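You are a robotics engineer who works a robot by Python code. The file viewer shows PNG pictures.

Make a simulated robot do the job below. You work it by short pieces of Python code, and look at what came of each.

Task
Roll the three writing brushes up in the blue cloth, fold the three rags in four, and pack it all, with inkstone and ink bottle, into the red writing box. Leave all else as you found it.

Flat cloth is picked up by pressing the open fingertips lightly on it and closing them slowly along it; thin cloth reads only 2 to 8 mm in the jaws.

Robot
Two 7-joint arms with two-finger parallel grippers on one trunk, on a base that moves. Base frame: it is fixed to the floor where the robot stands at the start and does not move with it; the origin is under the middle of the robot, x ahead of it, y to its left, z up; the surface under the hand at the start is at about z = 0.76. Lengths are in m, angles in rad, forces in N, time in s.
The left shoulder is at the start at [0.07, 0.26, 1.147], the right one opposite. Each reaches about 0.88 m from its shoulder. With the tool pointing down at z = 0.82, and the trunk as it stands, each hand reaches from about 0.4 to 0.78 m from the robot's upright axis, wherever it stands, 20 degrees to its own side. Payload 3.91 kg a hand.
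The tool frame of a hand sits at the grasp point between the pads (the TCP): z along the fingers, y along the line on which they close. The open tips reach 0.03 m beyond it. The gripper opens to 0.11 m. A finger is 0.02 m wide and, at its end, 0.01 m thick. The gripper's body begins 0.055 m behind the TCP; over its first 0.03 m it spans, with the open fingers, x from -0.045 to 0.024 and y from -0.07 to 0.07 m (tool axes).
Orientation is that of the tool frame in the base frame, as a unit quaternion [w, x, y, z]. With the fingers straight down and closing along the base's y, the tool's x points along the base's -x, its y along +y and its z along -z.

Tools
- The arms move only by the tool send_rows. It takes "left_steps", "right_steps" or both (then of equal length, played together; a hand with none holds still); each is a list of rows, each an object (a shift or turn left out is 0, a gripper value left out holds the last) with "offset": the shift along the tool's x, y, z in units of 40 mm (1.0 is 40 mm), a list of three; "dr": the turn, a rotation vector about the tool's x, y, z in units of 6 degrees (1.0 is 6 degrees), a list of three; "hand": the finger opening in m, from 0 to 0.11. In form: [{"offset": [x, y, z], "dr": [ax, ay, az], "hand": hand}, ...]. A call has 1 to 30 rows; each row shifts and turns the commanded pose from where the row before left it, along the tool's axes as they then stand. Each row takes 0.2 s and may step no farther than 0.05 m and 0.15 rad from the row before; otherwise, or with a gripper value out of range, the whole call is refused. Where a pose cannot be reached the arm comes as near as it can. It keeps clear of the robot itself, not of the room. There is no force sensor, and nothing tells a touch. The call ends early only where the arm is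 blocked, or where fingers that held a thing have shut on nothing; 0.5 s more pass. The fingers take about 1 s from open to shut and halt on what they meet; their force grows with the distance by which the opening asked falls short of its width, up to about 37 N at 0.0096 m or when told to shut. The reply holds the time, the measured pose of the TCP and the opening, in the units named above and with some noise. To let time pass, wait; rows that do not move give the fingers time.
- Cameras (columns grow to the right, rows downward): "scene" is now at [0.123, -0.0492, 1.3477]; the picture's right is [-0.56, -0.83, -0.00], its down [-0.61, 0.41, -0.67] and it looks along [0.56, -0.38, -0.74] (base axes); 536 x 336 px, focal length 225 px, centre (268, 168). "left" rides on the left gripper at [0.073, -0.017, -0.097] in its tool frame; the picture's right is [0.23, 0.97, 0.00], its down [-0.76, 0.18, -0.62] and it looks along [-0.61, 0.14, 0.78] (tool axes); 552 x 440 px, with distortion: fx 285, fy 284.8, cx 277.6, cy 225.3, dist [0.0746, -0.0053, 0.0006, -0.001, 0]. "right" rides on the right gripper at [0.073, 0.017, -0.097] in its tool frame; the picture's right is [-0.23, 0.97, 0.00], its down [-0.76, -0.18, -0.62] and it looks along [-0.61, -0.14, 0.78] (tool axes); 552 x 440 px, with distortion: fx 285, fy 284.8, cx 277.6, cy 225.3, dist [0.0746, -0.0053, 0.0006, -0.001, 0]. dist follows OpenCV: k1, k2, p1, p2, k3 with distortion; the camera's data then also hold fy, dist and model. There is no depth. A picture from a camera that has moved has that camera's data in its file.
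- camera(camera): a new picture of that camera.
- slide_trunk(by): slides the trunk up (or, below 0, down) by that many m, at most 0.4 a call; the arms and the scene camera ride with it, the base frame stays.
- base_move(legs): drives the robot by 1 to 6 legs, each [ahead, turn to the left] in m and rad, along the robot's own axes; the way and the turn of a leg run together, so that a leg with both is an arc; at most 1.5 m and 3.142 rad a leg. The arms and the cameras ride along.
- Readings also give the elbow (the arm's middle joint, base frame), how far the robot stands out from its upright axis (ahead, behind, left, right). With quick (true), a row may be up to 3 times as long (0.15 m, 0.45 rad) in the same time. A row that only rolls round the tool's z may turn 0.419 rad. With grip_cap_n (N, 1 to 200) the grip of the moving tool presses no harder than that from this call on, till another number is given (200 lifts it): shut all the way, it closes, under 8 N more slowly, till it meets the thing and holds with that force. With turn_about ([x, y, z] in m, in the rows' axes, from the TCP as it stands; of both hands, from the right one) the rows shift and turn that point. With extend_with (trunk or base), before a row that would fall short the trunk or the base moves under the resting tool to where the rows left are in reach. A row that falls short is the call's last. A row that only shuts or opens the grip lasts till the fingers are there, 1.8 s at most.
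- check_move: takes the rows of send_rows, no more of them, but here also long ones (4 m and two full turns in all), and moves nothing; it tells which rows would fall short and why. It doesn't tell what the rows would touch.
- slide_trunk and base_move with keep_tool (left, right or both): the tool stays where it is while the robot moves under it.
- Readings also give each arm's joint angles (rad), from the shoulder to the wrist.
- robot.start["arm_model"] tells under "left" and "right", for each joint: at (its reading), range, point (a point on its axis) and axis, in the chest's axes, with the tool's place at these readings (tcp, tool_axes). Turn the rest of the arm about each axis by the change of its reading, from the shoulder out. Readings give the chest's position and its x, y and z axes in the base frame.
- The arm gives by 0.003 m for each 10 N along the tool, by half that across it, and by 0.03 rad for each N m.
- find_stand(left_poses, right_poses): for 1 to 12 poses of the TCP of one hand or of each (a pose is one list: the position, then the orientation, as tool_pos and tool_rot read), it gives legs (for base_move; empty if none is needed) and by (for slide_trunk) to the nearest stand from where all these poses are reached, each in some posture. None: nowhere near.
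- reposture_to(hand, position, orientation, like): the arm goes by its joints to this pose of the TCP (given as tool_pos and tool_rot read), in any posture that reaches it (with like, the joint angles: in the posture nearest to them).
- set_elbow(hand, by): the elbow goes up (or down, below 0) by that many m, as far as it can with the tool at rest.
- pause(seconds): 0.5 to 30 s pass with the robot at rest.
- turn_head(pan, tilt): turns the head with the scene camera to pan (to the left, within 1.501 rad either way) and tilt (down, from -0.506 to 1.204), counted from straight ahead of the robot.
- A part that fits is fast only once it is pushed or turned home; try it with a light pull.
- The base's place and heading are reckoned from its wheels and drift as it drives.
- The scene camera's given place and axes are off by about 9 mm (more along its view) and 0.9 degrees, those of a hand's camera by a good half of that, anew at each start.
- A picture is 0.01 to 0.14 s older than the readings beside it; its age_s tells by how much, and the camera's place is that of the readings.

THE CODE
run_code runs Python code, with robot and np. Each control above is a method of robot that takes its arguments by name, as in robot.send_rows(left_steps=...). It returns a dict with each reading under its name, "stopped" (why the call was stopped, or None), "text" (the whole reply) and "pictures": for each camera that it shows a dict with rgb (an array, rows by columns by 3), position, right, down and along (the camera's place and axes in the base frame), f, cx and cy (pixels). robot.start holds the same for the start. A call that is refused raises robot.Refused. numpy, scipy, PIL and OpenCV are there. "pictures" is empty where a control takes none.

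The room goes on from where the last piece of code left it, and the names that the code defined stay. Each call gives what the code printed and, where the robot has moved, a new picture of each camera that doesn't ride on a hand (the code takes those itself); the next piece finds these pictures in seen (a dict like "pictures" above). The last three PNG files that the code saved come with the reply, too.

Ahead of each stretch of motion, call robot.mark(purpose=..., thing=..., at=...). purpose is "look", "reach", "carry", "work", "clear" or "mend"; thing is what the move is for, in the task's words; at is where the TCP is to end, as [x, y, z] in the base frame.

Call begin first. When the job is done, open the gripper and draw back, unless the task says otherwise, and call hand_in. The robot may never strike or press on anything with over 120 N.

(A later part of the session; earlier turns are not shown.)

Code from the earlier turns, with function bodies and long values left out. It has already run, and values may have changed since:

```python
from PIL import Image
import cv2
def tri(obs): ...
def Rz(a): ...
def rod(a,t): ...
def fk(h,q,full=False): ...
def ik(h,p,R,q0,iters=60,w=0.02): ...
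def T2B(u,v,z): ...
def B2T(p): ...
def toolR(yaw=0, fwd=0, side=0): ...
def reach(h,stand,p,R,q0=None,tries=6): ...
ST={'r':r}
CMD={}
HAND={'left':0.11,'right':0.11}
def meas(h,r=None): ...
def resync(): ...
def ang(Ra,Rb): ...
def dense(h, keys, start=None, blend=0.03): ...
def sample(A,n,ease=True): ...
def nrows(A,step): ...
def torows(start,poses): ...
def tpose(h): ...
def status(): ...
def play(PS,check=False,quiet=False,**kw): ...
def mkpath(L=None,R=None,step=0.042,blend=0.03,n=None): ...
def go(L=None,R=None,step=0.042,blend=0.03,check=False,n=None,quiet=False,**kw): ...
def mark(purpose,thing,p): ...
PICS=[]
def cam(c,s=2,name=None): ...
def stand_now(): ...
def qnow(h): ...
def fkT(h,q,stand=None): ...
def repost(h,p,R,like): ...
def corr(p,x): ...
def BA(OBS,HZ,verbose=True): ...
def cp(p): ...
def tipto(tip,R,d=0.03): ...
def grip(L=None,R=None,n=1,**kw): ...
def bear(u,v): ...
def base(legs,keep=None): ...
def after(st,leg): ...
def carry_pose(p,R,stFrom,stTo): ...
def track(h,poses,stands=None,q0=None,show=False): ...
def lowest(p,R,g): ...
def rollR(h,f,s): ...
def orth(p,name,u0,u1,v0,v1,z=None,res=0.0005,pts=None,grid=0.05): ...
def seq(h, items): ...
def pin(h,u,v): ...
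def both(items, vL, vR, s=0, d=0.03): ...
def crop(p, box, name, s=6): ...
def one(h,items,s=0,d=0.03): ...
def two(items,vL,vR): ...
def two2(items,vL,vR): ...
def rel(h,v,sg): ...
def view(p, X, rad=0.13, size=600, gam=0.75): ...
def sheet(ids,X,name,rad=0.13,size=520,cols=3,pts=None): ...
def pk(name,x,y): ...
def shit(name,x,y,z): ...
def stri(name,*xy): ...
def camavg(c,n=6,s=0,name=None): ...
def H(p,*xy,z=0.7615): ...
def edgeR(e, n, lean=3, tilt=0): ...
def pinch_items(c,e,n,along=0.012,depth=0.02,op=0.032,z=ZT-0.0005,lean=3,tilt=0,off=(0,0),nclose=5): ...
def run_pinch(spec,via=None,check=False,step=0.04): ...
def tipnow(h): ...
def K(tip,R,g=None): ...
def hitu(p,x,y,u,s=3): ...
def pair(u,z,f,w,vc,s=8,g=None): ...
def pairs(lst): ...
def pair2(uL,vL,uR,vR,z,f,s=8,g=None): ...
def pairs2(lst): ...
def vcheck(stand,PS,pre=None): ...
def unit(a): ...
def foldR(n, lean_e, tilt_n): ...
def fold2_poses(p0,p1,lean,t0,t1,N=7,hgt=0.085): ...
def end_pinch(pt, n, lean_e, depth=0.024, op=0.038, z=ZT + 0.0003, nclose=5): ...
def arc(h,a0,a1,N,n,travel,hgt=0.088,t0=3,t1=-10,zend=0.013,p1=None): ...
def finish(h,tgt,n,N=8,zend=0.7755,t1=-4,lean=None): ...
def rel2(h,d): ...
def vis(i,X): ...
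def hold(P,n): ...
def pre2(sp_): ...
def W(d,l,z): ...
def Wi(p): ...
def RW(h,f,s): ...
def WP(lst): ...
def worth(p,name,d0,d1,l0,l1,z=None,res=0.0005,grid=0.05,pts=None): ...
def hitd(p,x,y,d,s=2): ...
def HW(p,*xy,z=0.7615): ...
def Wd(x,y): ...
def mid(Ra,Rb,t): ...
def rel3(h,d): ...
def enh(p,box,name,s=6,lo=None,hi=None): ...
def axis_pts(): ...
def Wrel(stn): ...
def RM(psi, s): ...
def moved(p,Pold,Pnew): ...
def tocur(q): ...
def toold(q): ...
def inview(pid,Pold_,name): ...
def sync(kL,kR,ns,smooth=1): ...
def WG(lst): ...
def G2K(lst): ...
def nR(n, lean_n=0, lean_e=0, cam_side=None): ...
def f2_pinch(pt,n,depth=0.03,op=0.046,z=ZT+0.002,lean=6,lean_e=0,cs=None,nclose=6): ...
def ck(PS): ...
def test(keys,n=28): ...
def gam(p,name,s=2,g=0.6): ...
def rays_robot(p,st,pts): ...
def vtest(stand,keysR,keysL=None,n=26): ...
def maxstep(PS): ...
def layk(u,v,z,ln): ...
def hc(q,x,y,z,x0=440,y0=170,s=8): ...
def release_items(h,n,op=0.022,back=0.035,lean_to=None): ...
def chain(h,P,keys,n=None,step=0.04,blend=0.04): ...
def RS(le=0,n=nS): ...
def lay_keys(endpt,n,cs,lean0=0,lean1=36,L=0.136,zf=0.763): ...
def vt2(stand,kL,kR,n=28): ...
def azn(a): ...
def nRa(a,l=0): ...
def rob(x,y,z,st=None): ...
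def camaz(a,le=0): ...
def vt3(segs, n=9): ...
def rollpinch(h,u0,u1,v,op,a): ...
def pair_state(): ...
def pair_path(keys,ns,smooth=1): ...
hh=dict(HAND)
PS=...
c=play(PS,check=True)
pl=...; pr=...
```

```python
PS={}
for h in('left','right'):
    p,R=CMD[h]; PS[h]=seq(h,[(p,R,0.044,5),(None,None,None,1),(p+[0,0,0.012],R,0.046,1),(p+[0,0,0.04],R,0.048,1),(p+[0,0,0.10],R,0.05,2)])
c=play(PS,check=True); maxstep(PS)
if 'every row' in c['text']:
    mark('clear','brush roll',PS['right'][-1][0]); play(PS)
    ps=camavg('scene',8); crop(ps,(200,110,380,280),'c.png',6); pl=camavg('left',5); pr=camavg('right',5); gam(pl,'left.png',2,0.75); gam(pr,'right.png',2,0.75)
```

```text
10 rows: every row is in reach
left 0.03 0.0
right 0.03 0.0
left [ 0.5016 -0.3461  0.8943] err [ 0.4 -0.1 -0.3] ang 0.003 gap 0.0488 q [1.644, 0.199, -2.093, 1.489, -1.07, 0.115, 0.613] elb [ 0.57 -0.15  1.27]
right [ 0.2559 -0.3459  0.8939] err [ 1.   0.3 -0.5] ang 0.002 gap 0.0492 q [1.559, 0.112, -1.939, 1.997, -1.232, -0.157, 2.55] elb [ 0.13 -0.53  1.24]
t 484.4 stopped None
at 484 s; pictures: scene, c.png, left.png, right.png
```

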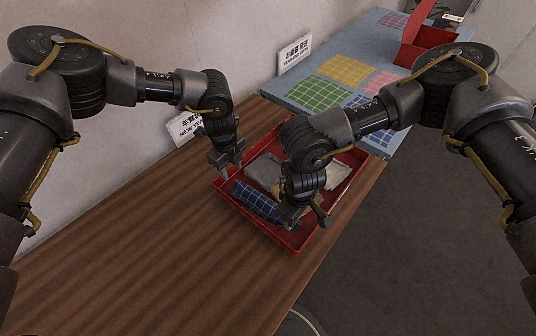

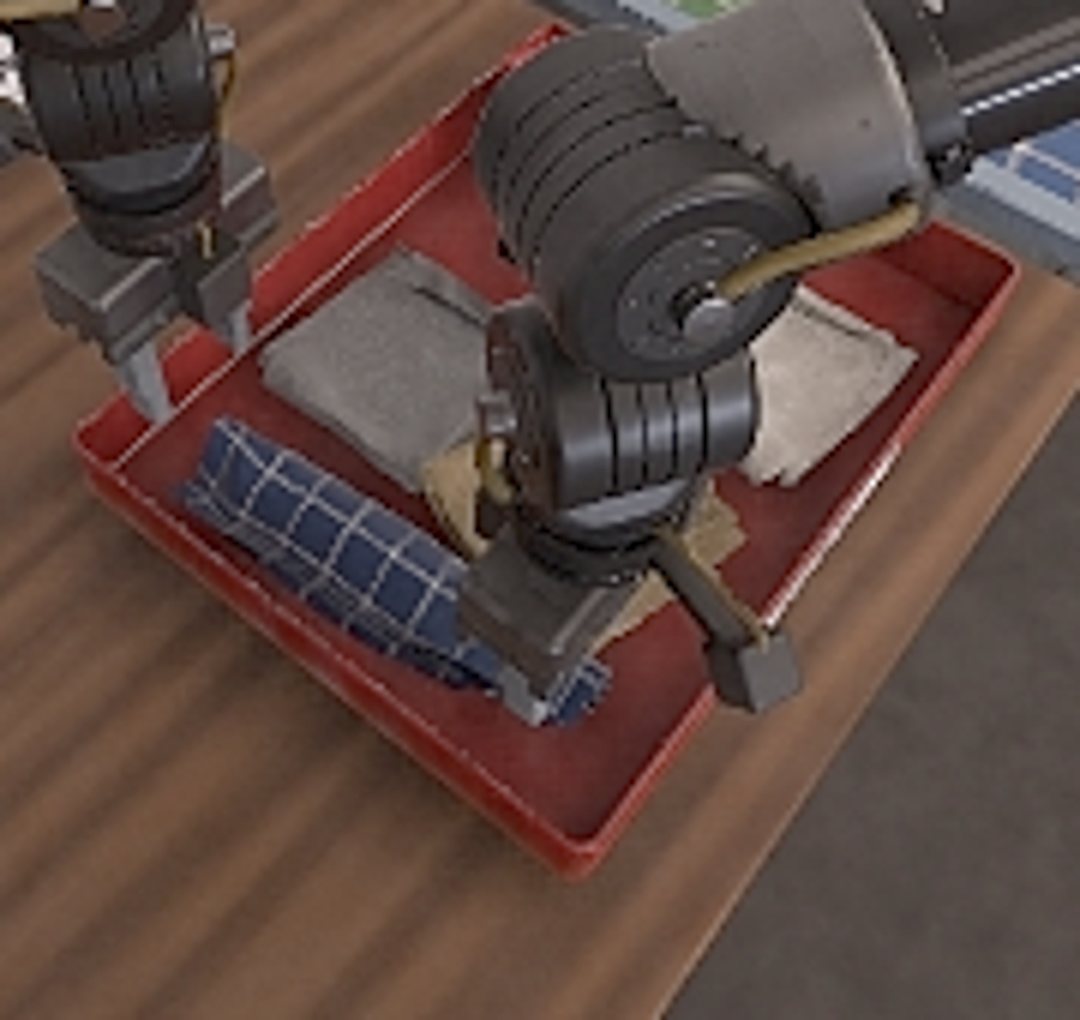

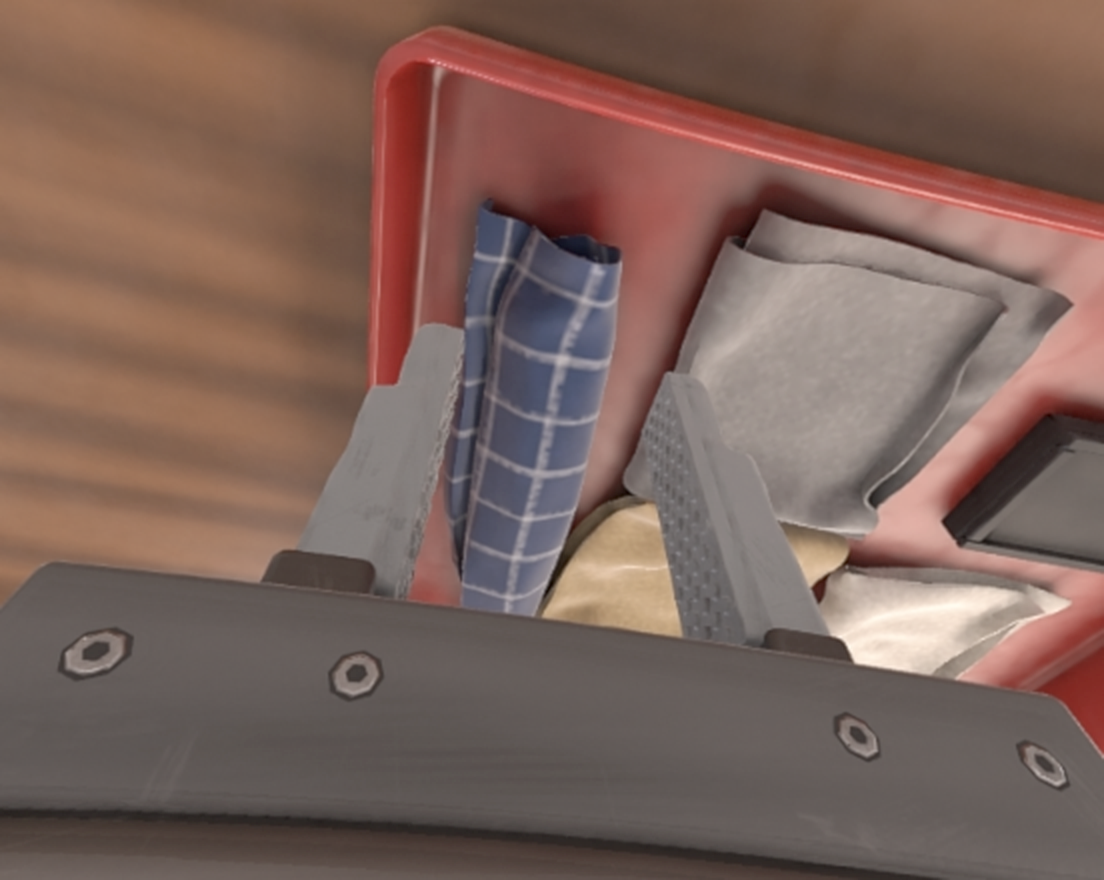

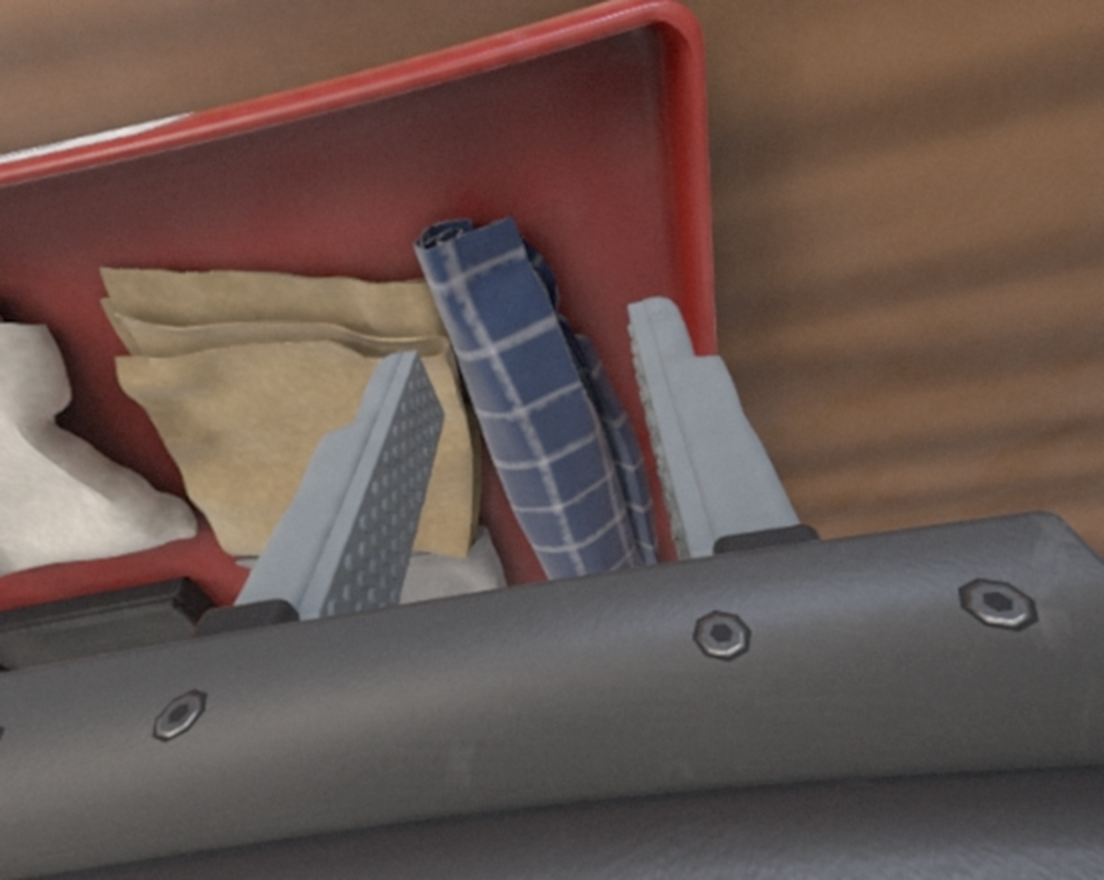

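```python
pl=camavg('left',12); pr=camavg('right',12)
enh(pl,(215,85,335,215),'c.png',8); enh(pr,(190,90,340,240),'c2.png',7)
orth(pl,'oa.png',0.22,0.55,-0.43,-0.28,z=0.772,res=0.0004,grid=0.02); orth(pr,'ob.png',0.22,0.55,-0.43,-0.28,z=0.772,res=0.0004,grid=0.02)
Image.fromarray(np.hstack([np.array(Image.open('oa.png')),np.array(Image.open('ob.png'))])).save('o1.png')
```

```text
at 484 s; pictures: oa.png, ob.png, o1.png
```

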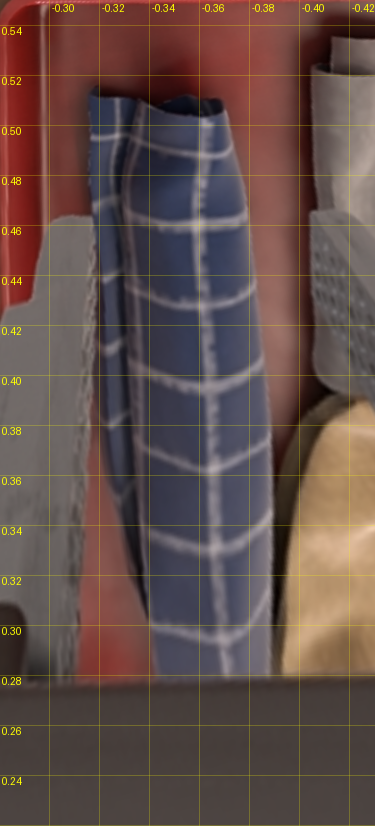

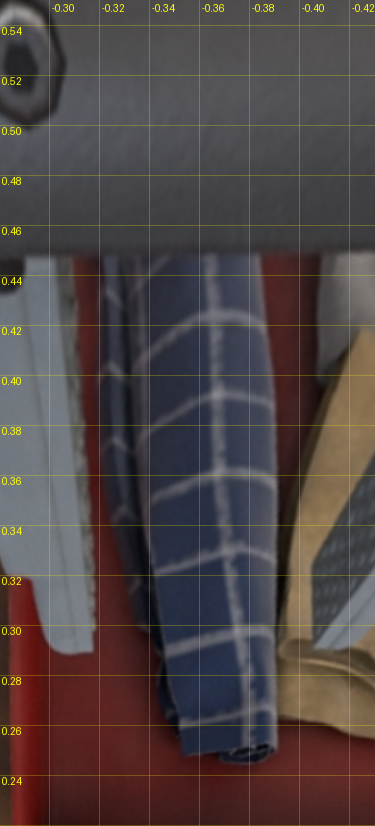

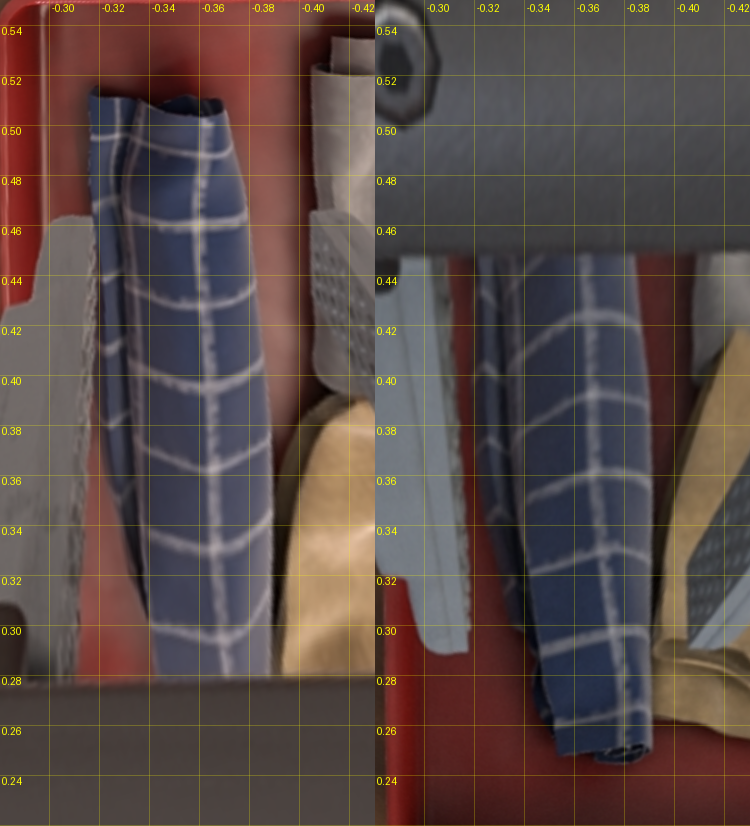

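```python
crop(pl,(215,85,335,215),'c.png',8); crop(pr,(190,90,340,240),'c2.png',7); crop(pr,(0,110,250,330),'c3.png',4)
```

```text
at 484 s; pictures: c.png, c2.png, c3.png
```

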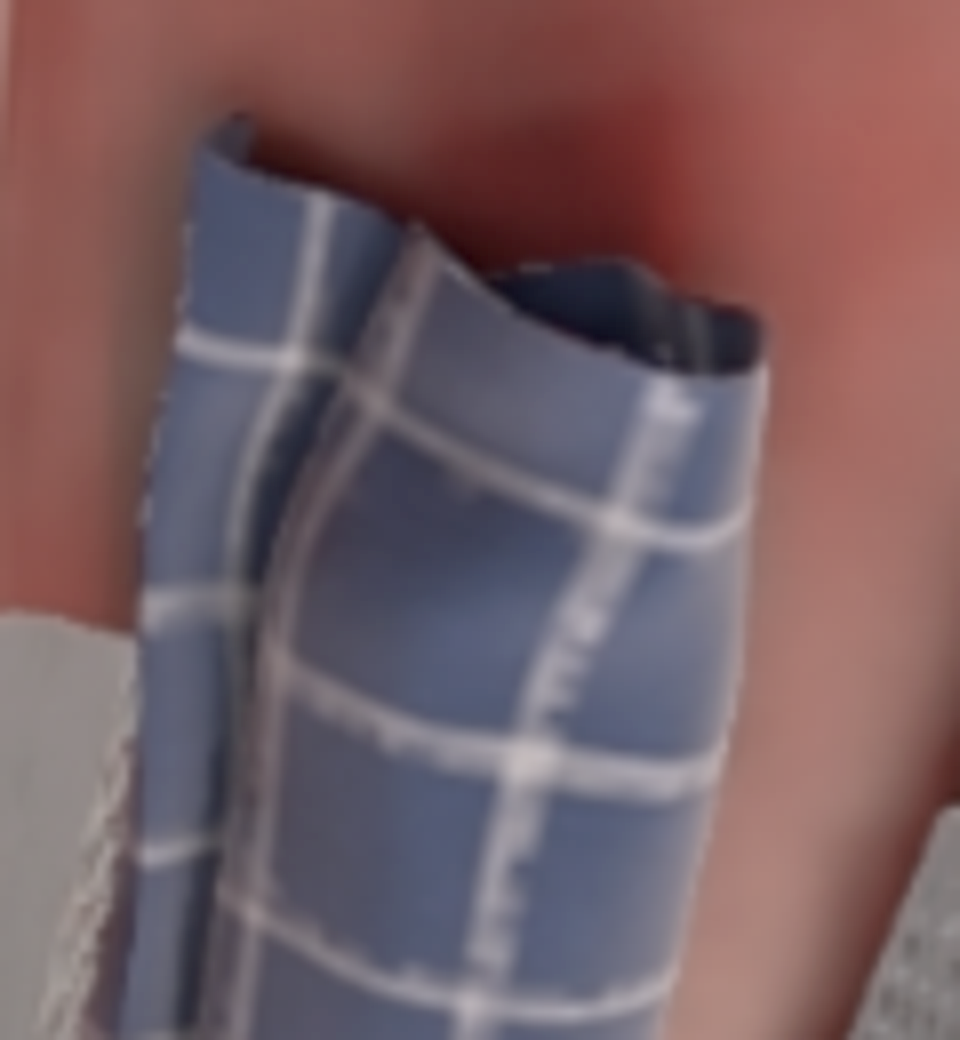

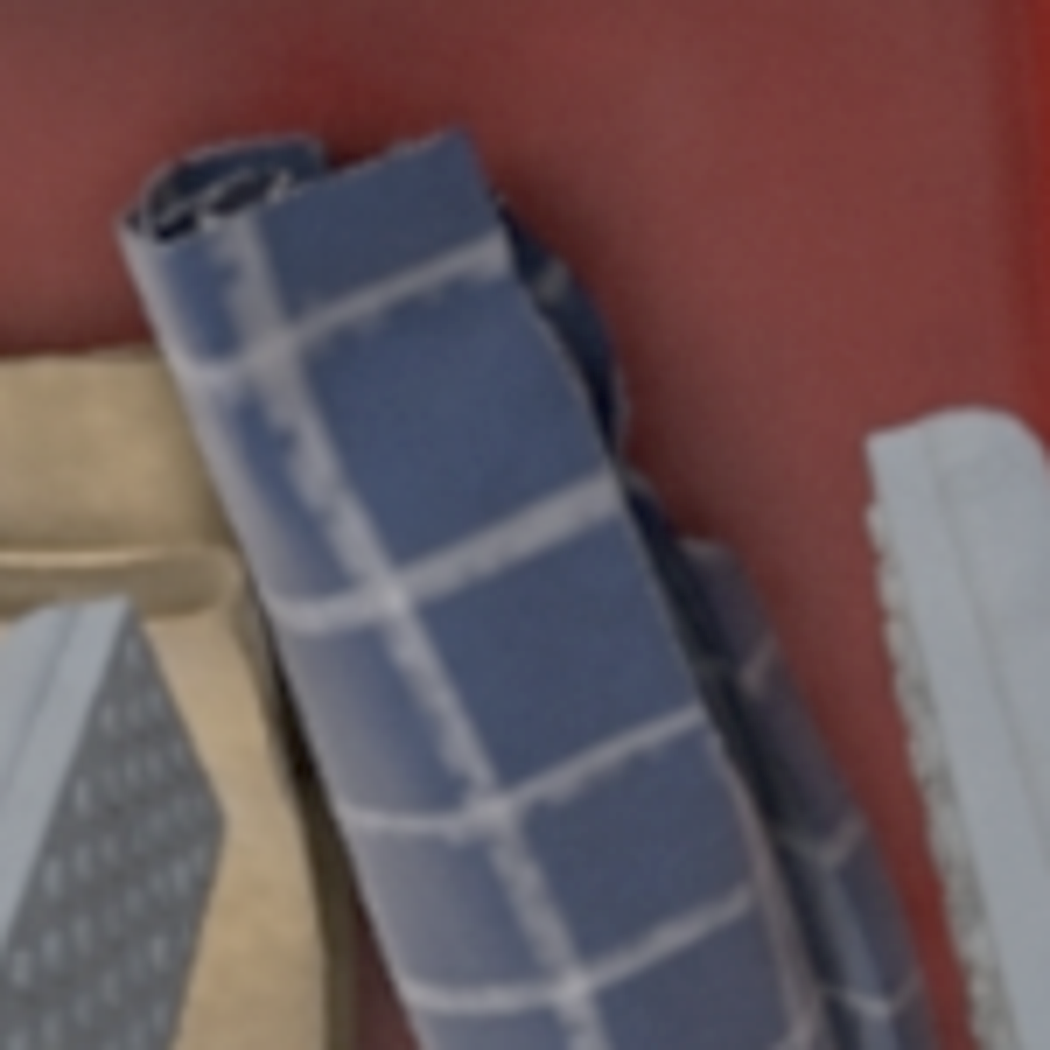

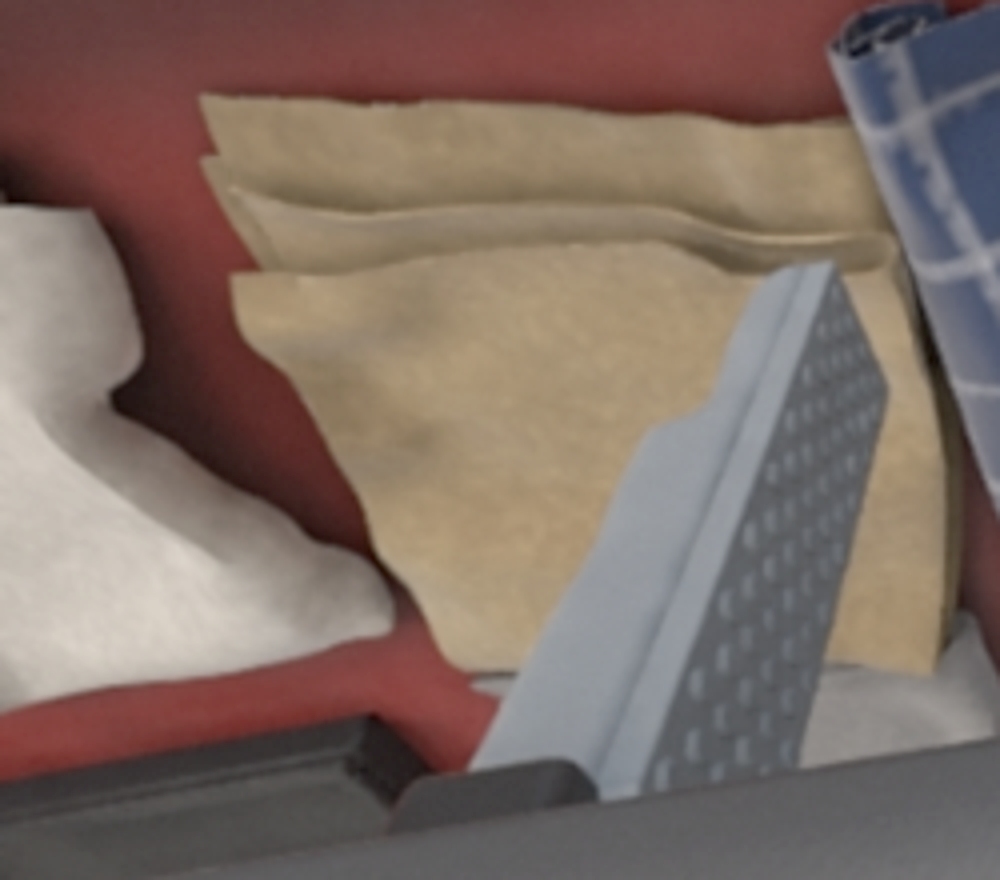

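```python
prA=[p for p in PICS if p['cam']=='right' and abs(p['t']-469.4)<0.2][-1]
crop(prA,(0,50,230,290),'c.png',4)
def T2(a,b,pa=None,pb=None): 
    X,e=tri([(cp(pa or prA),*a,2),(cp(pb or pr),*b,2)]); return np.round(X,4).tolist(),float(e[0])
print('bottom',T2((51,131),(100,267))); print('2nd',T2((28,161),(100,298))); print('3rd',T2((50,186),(115,313))); print('top',T2((16,224),(116,357)))
print('top F1 end',T2((408,365),(446,342)))
print('F2 corner +v',T2((322,554),(467,556)))
psB=[p for p in PICS if p['cam']=='scene' and abs(p['t']-443.2)<0.2][-1]; crop(psB,(350,170,510,285),'c2.png',7)
```

```text
bottom ([0.2393, -0.512, 0.7604], 0.0002)
2nd ([0.25, -0.5193, 0.7627], 0.0004)
3rd ([0.2532, -0.5096, 0.7716], 0.0004)
top ([0.2715, -0.5255, 0.7682], 0.0)
top F1 end ([0.2869, -0.3899, 0.777], 0.0007)
F2 corner +v ([0.4059, -0.4182, 0.7838], 0.0003)
at 484 s; pictures: c.png, c2.png
```

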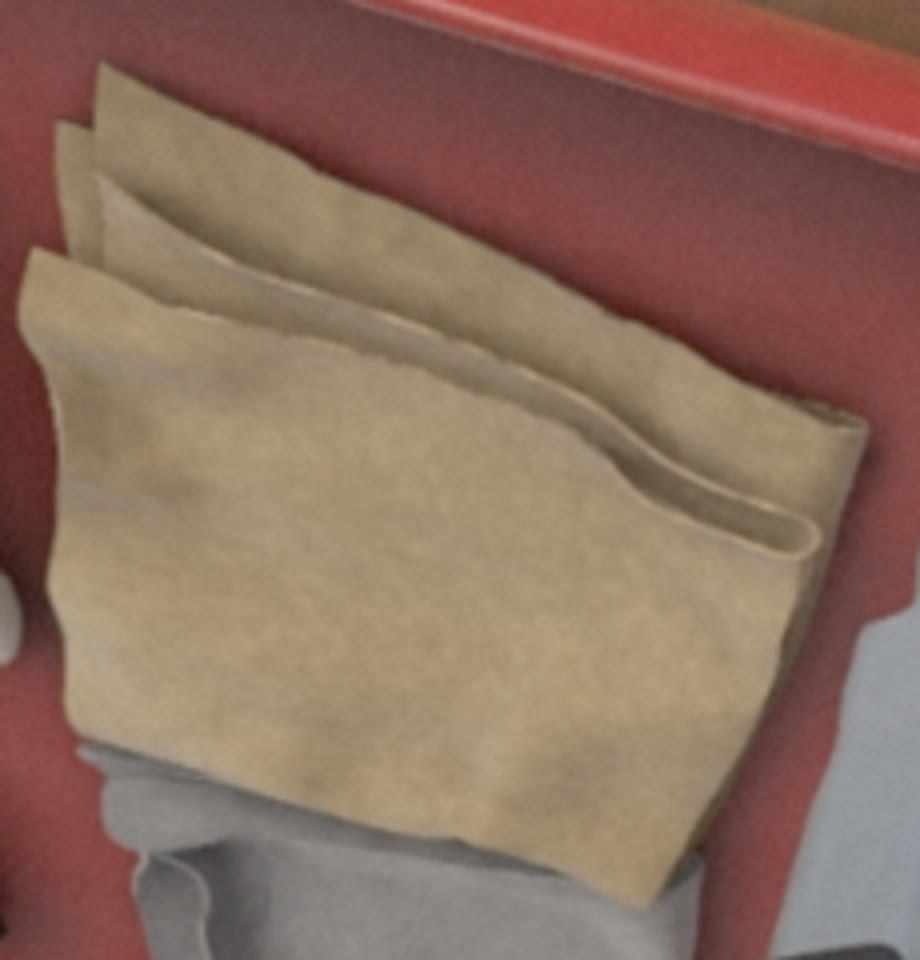

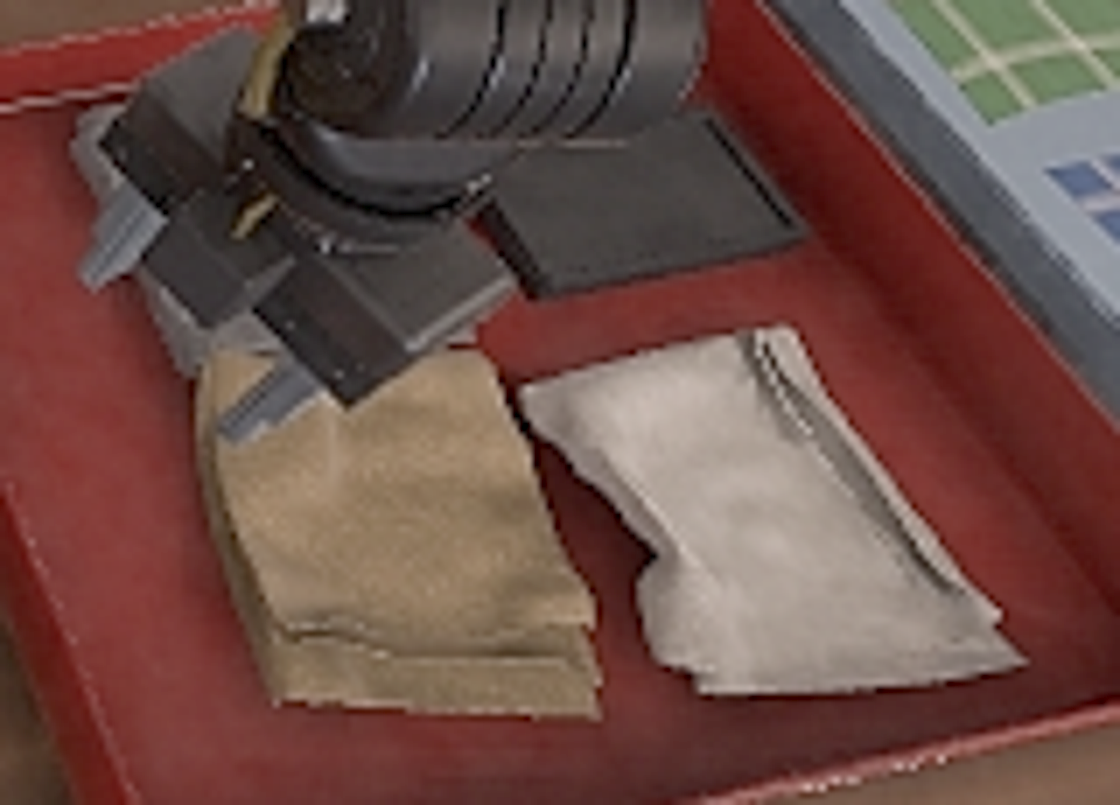

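```python
prev=camavg('scene',6)
PS=mkpath(L=[K(rob(0.45,0.27,0.94),CMD['left'][1],0.09)],R=[K(rob(0.38,-0.26,0.94),Rz(np.radians(25))@CMD['right'][1],0.09)],step=0.04)
c=play(PS,check=True); maxstep(PS)
if 'every row' in c['text']:
    mark('clear','red writing box',PS['right'][-1][0]); play(PS)
    ps=camavg('scene',12,2,'scene.png'); crop(ps,(200,105,380,270),'c.png',6); orth(ps,'o1.png',0.17,0.60,-0.80,-0.25,z=0.77,res=0.0005,grid=0.05)
```

```text
7 rows: every row is in reach
left 0.0313 0.0
right 0.0348 0.072
left [ 0.5453 -0.1761  0.9703] err [-0.6  0.2  0.3] ang 0.005 gap 0.0898 q [1.861, 0.667, -2.103, 2.105, -1.152, 0.024, 0.696] elb [0.65 0.01 1.33]
right [ 0.0984 -0.4667  0.9702] err [1.2 0.3 0.2] ang 0.002 gap 0.0901 q [1.833, 0.675, -2.053, 2.368, -1.208, -0.072, 1.881] elb [-0.07 -0.6   1.32]
t 486.3 stopped None
at 486 s; pictures: scene, scene.png, c.png, o1.png
```

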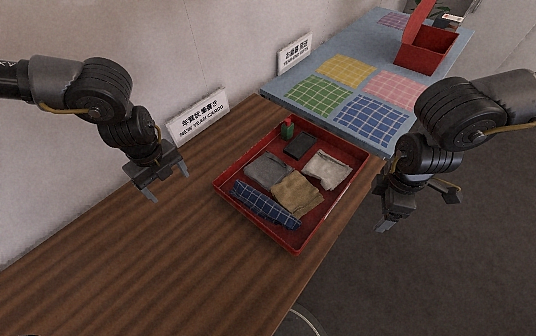

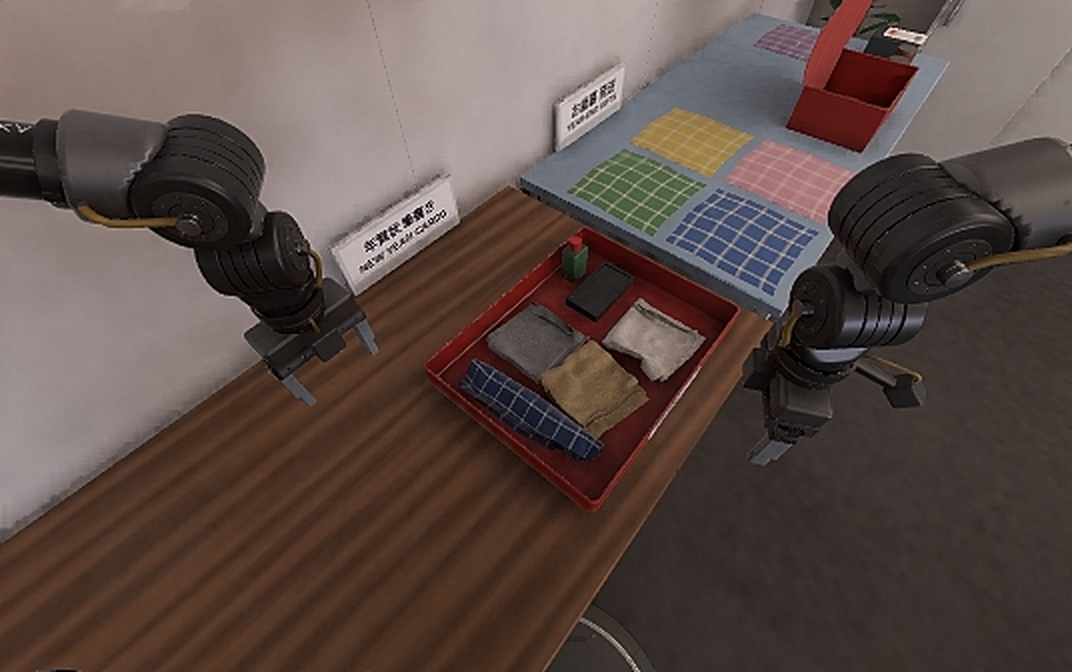

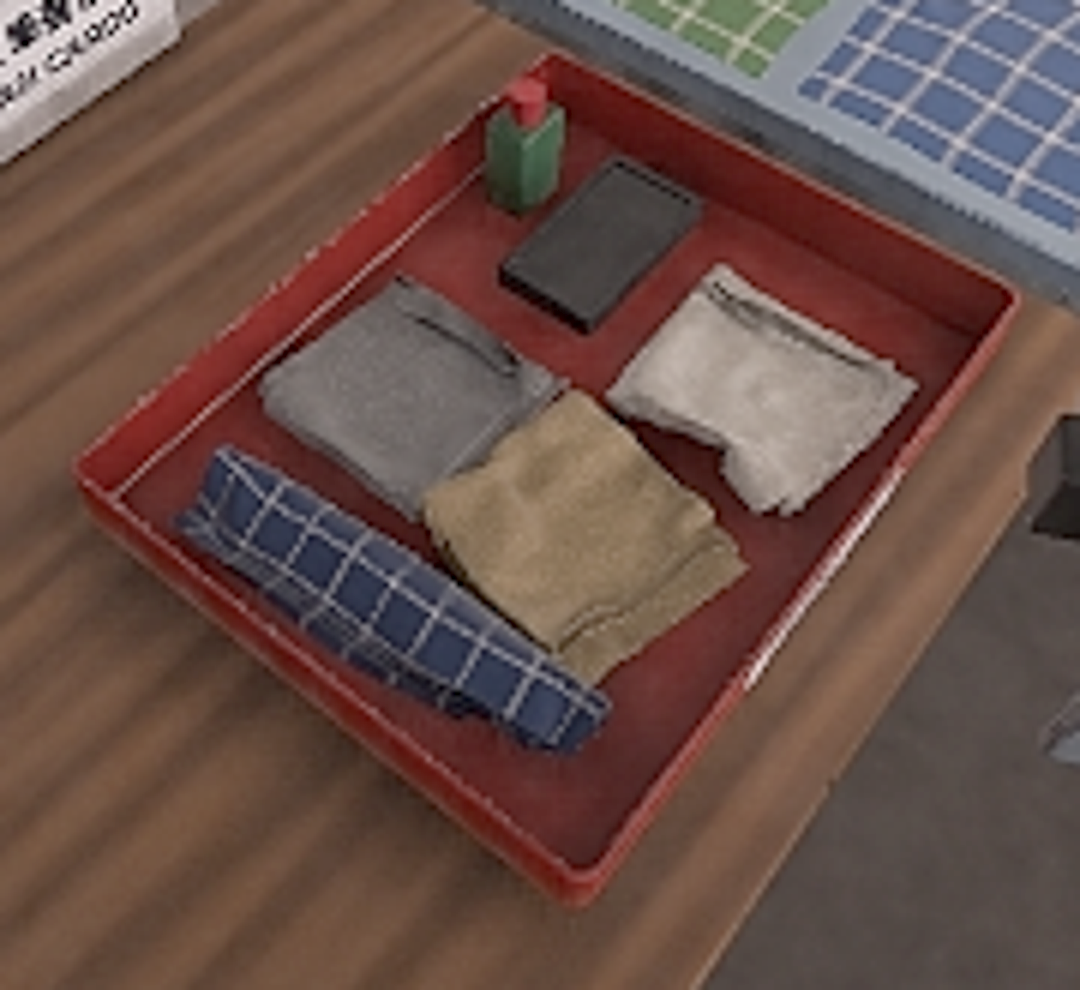

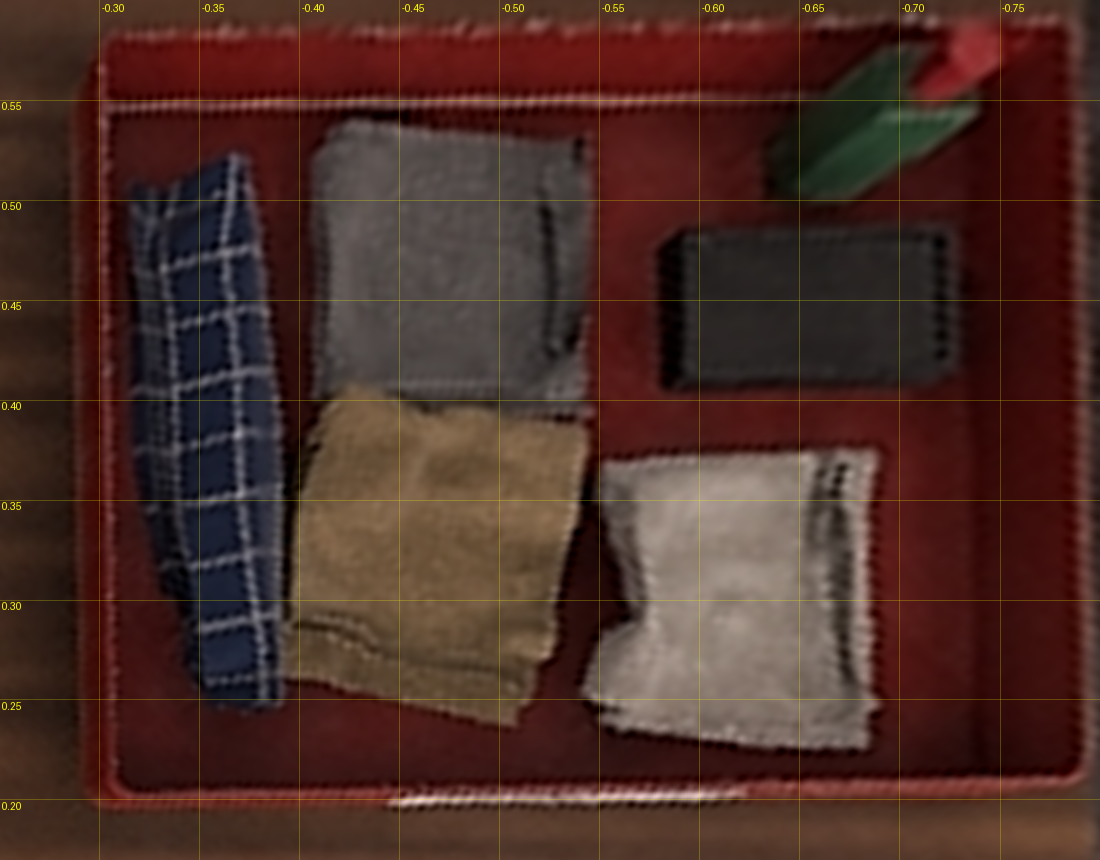

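```python
a=ps['rgb'].astype(float)
rr=robot.pause(seconds=8); ST['r']=rr
ps2=camavg('scene',12); b=ps2['rgb'].astype(float)
w=(slice(105,270),slice(200,380)); d=np.abs(cv2.GaussianBlur(a-b,(3,3),0)).max(2)[w]; print(d.max(),(d>15).sum())
crop(ps2,(200,105,380,270),'c.png',6)
pr=camavg('right',8); Image.fromarray(pr['rgb']).rotate(180).resize((1104,880),Image.LANCZOS).save('right.png'); status()
```

```text
46.8125 22
left [ 0.5451 -0.1761  0.9701] err [-0.8  0.3  0.1] ang 0.004 gap 0.0898 q [1.861, 0.665, -2.103, 2.103, -1.154, 0.026, 0.696] elb [0.65 0.01 1.33]
right [ 0.0984 -0.4663  0.9699] err [ 1.2  0.7 -0.1] ang 0.002 gap 0.0901 q [1.831, 0.675, -2.053, 2.368, -1.208, -0.073, 1.881] elb [-0.07 -0.6   1.32]
t 494.3 stopped None
at 494 s; pictures: scene, c.png, right.png
```

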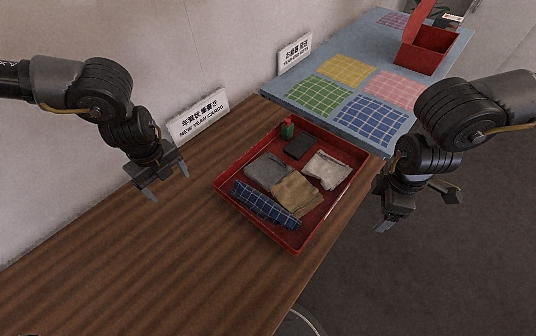

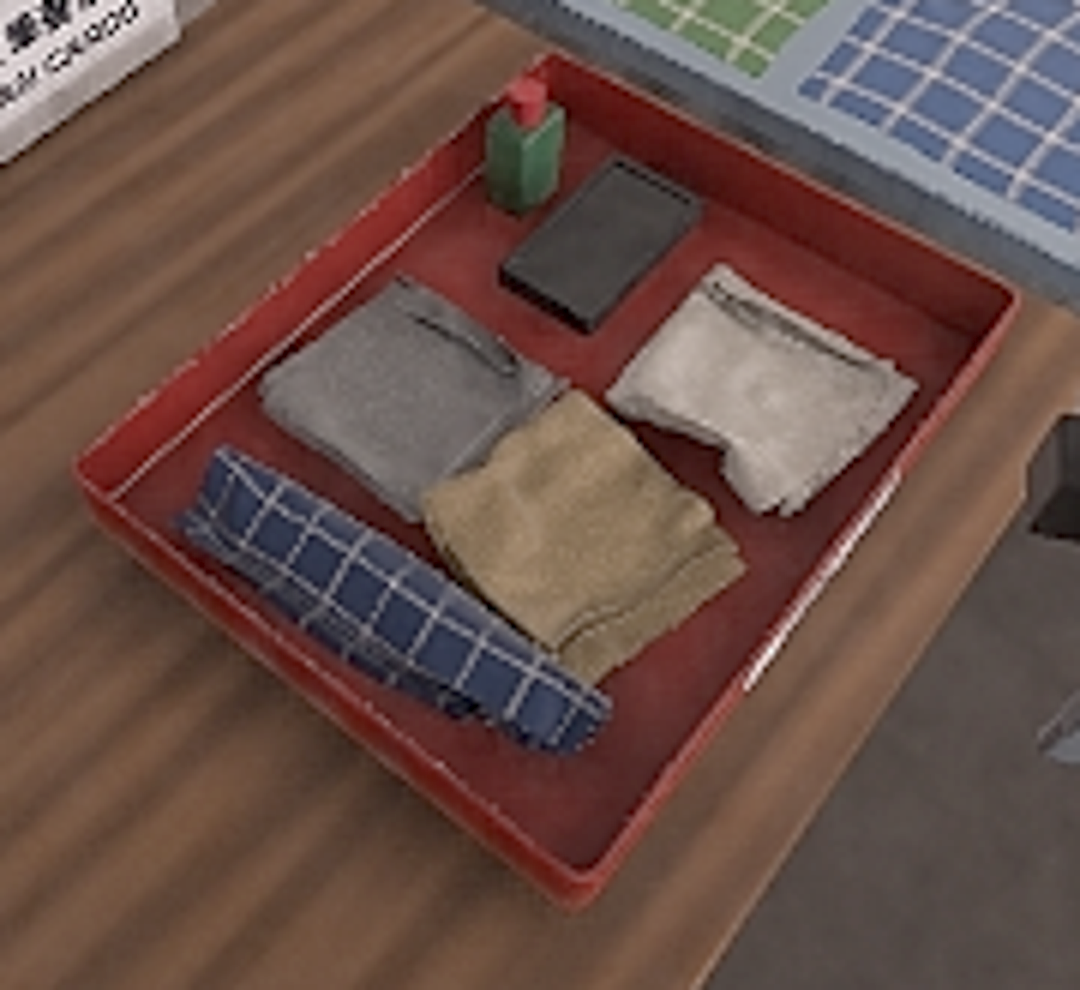

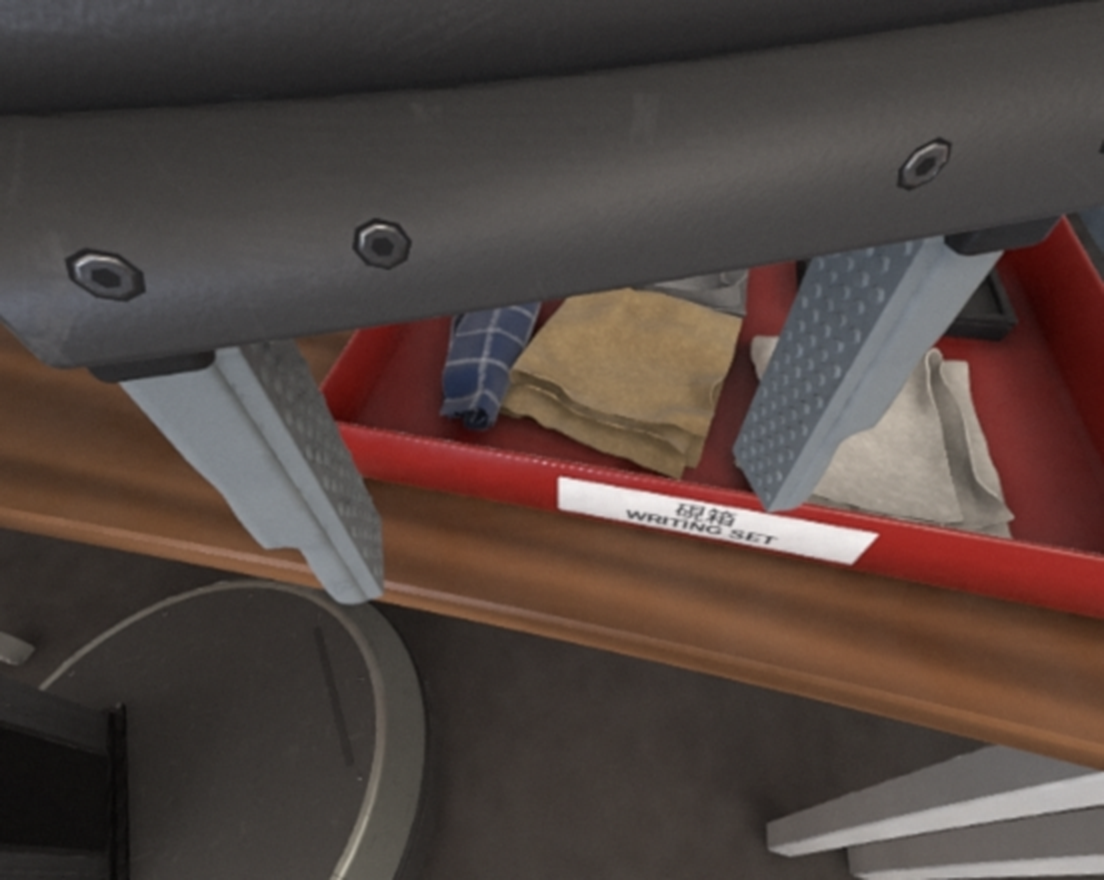

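Request:
hand_in()

```text
Handed in.
```

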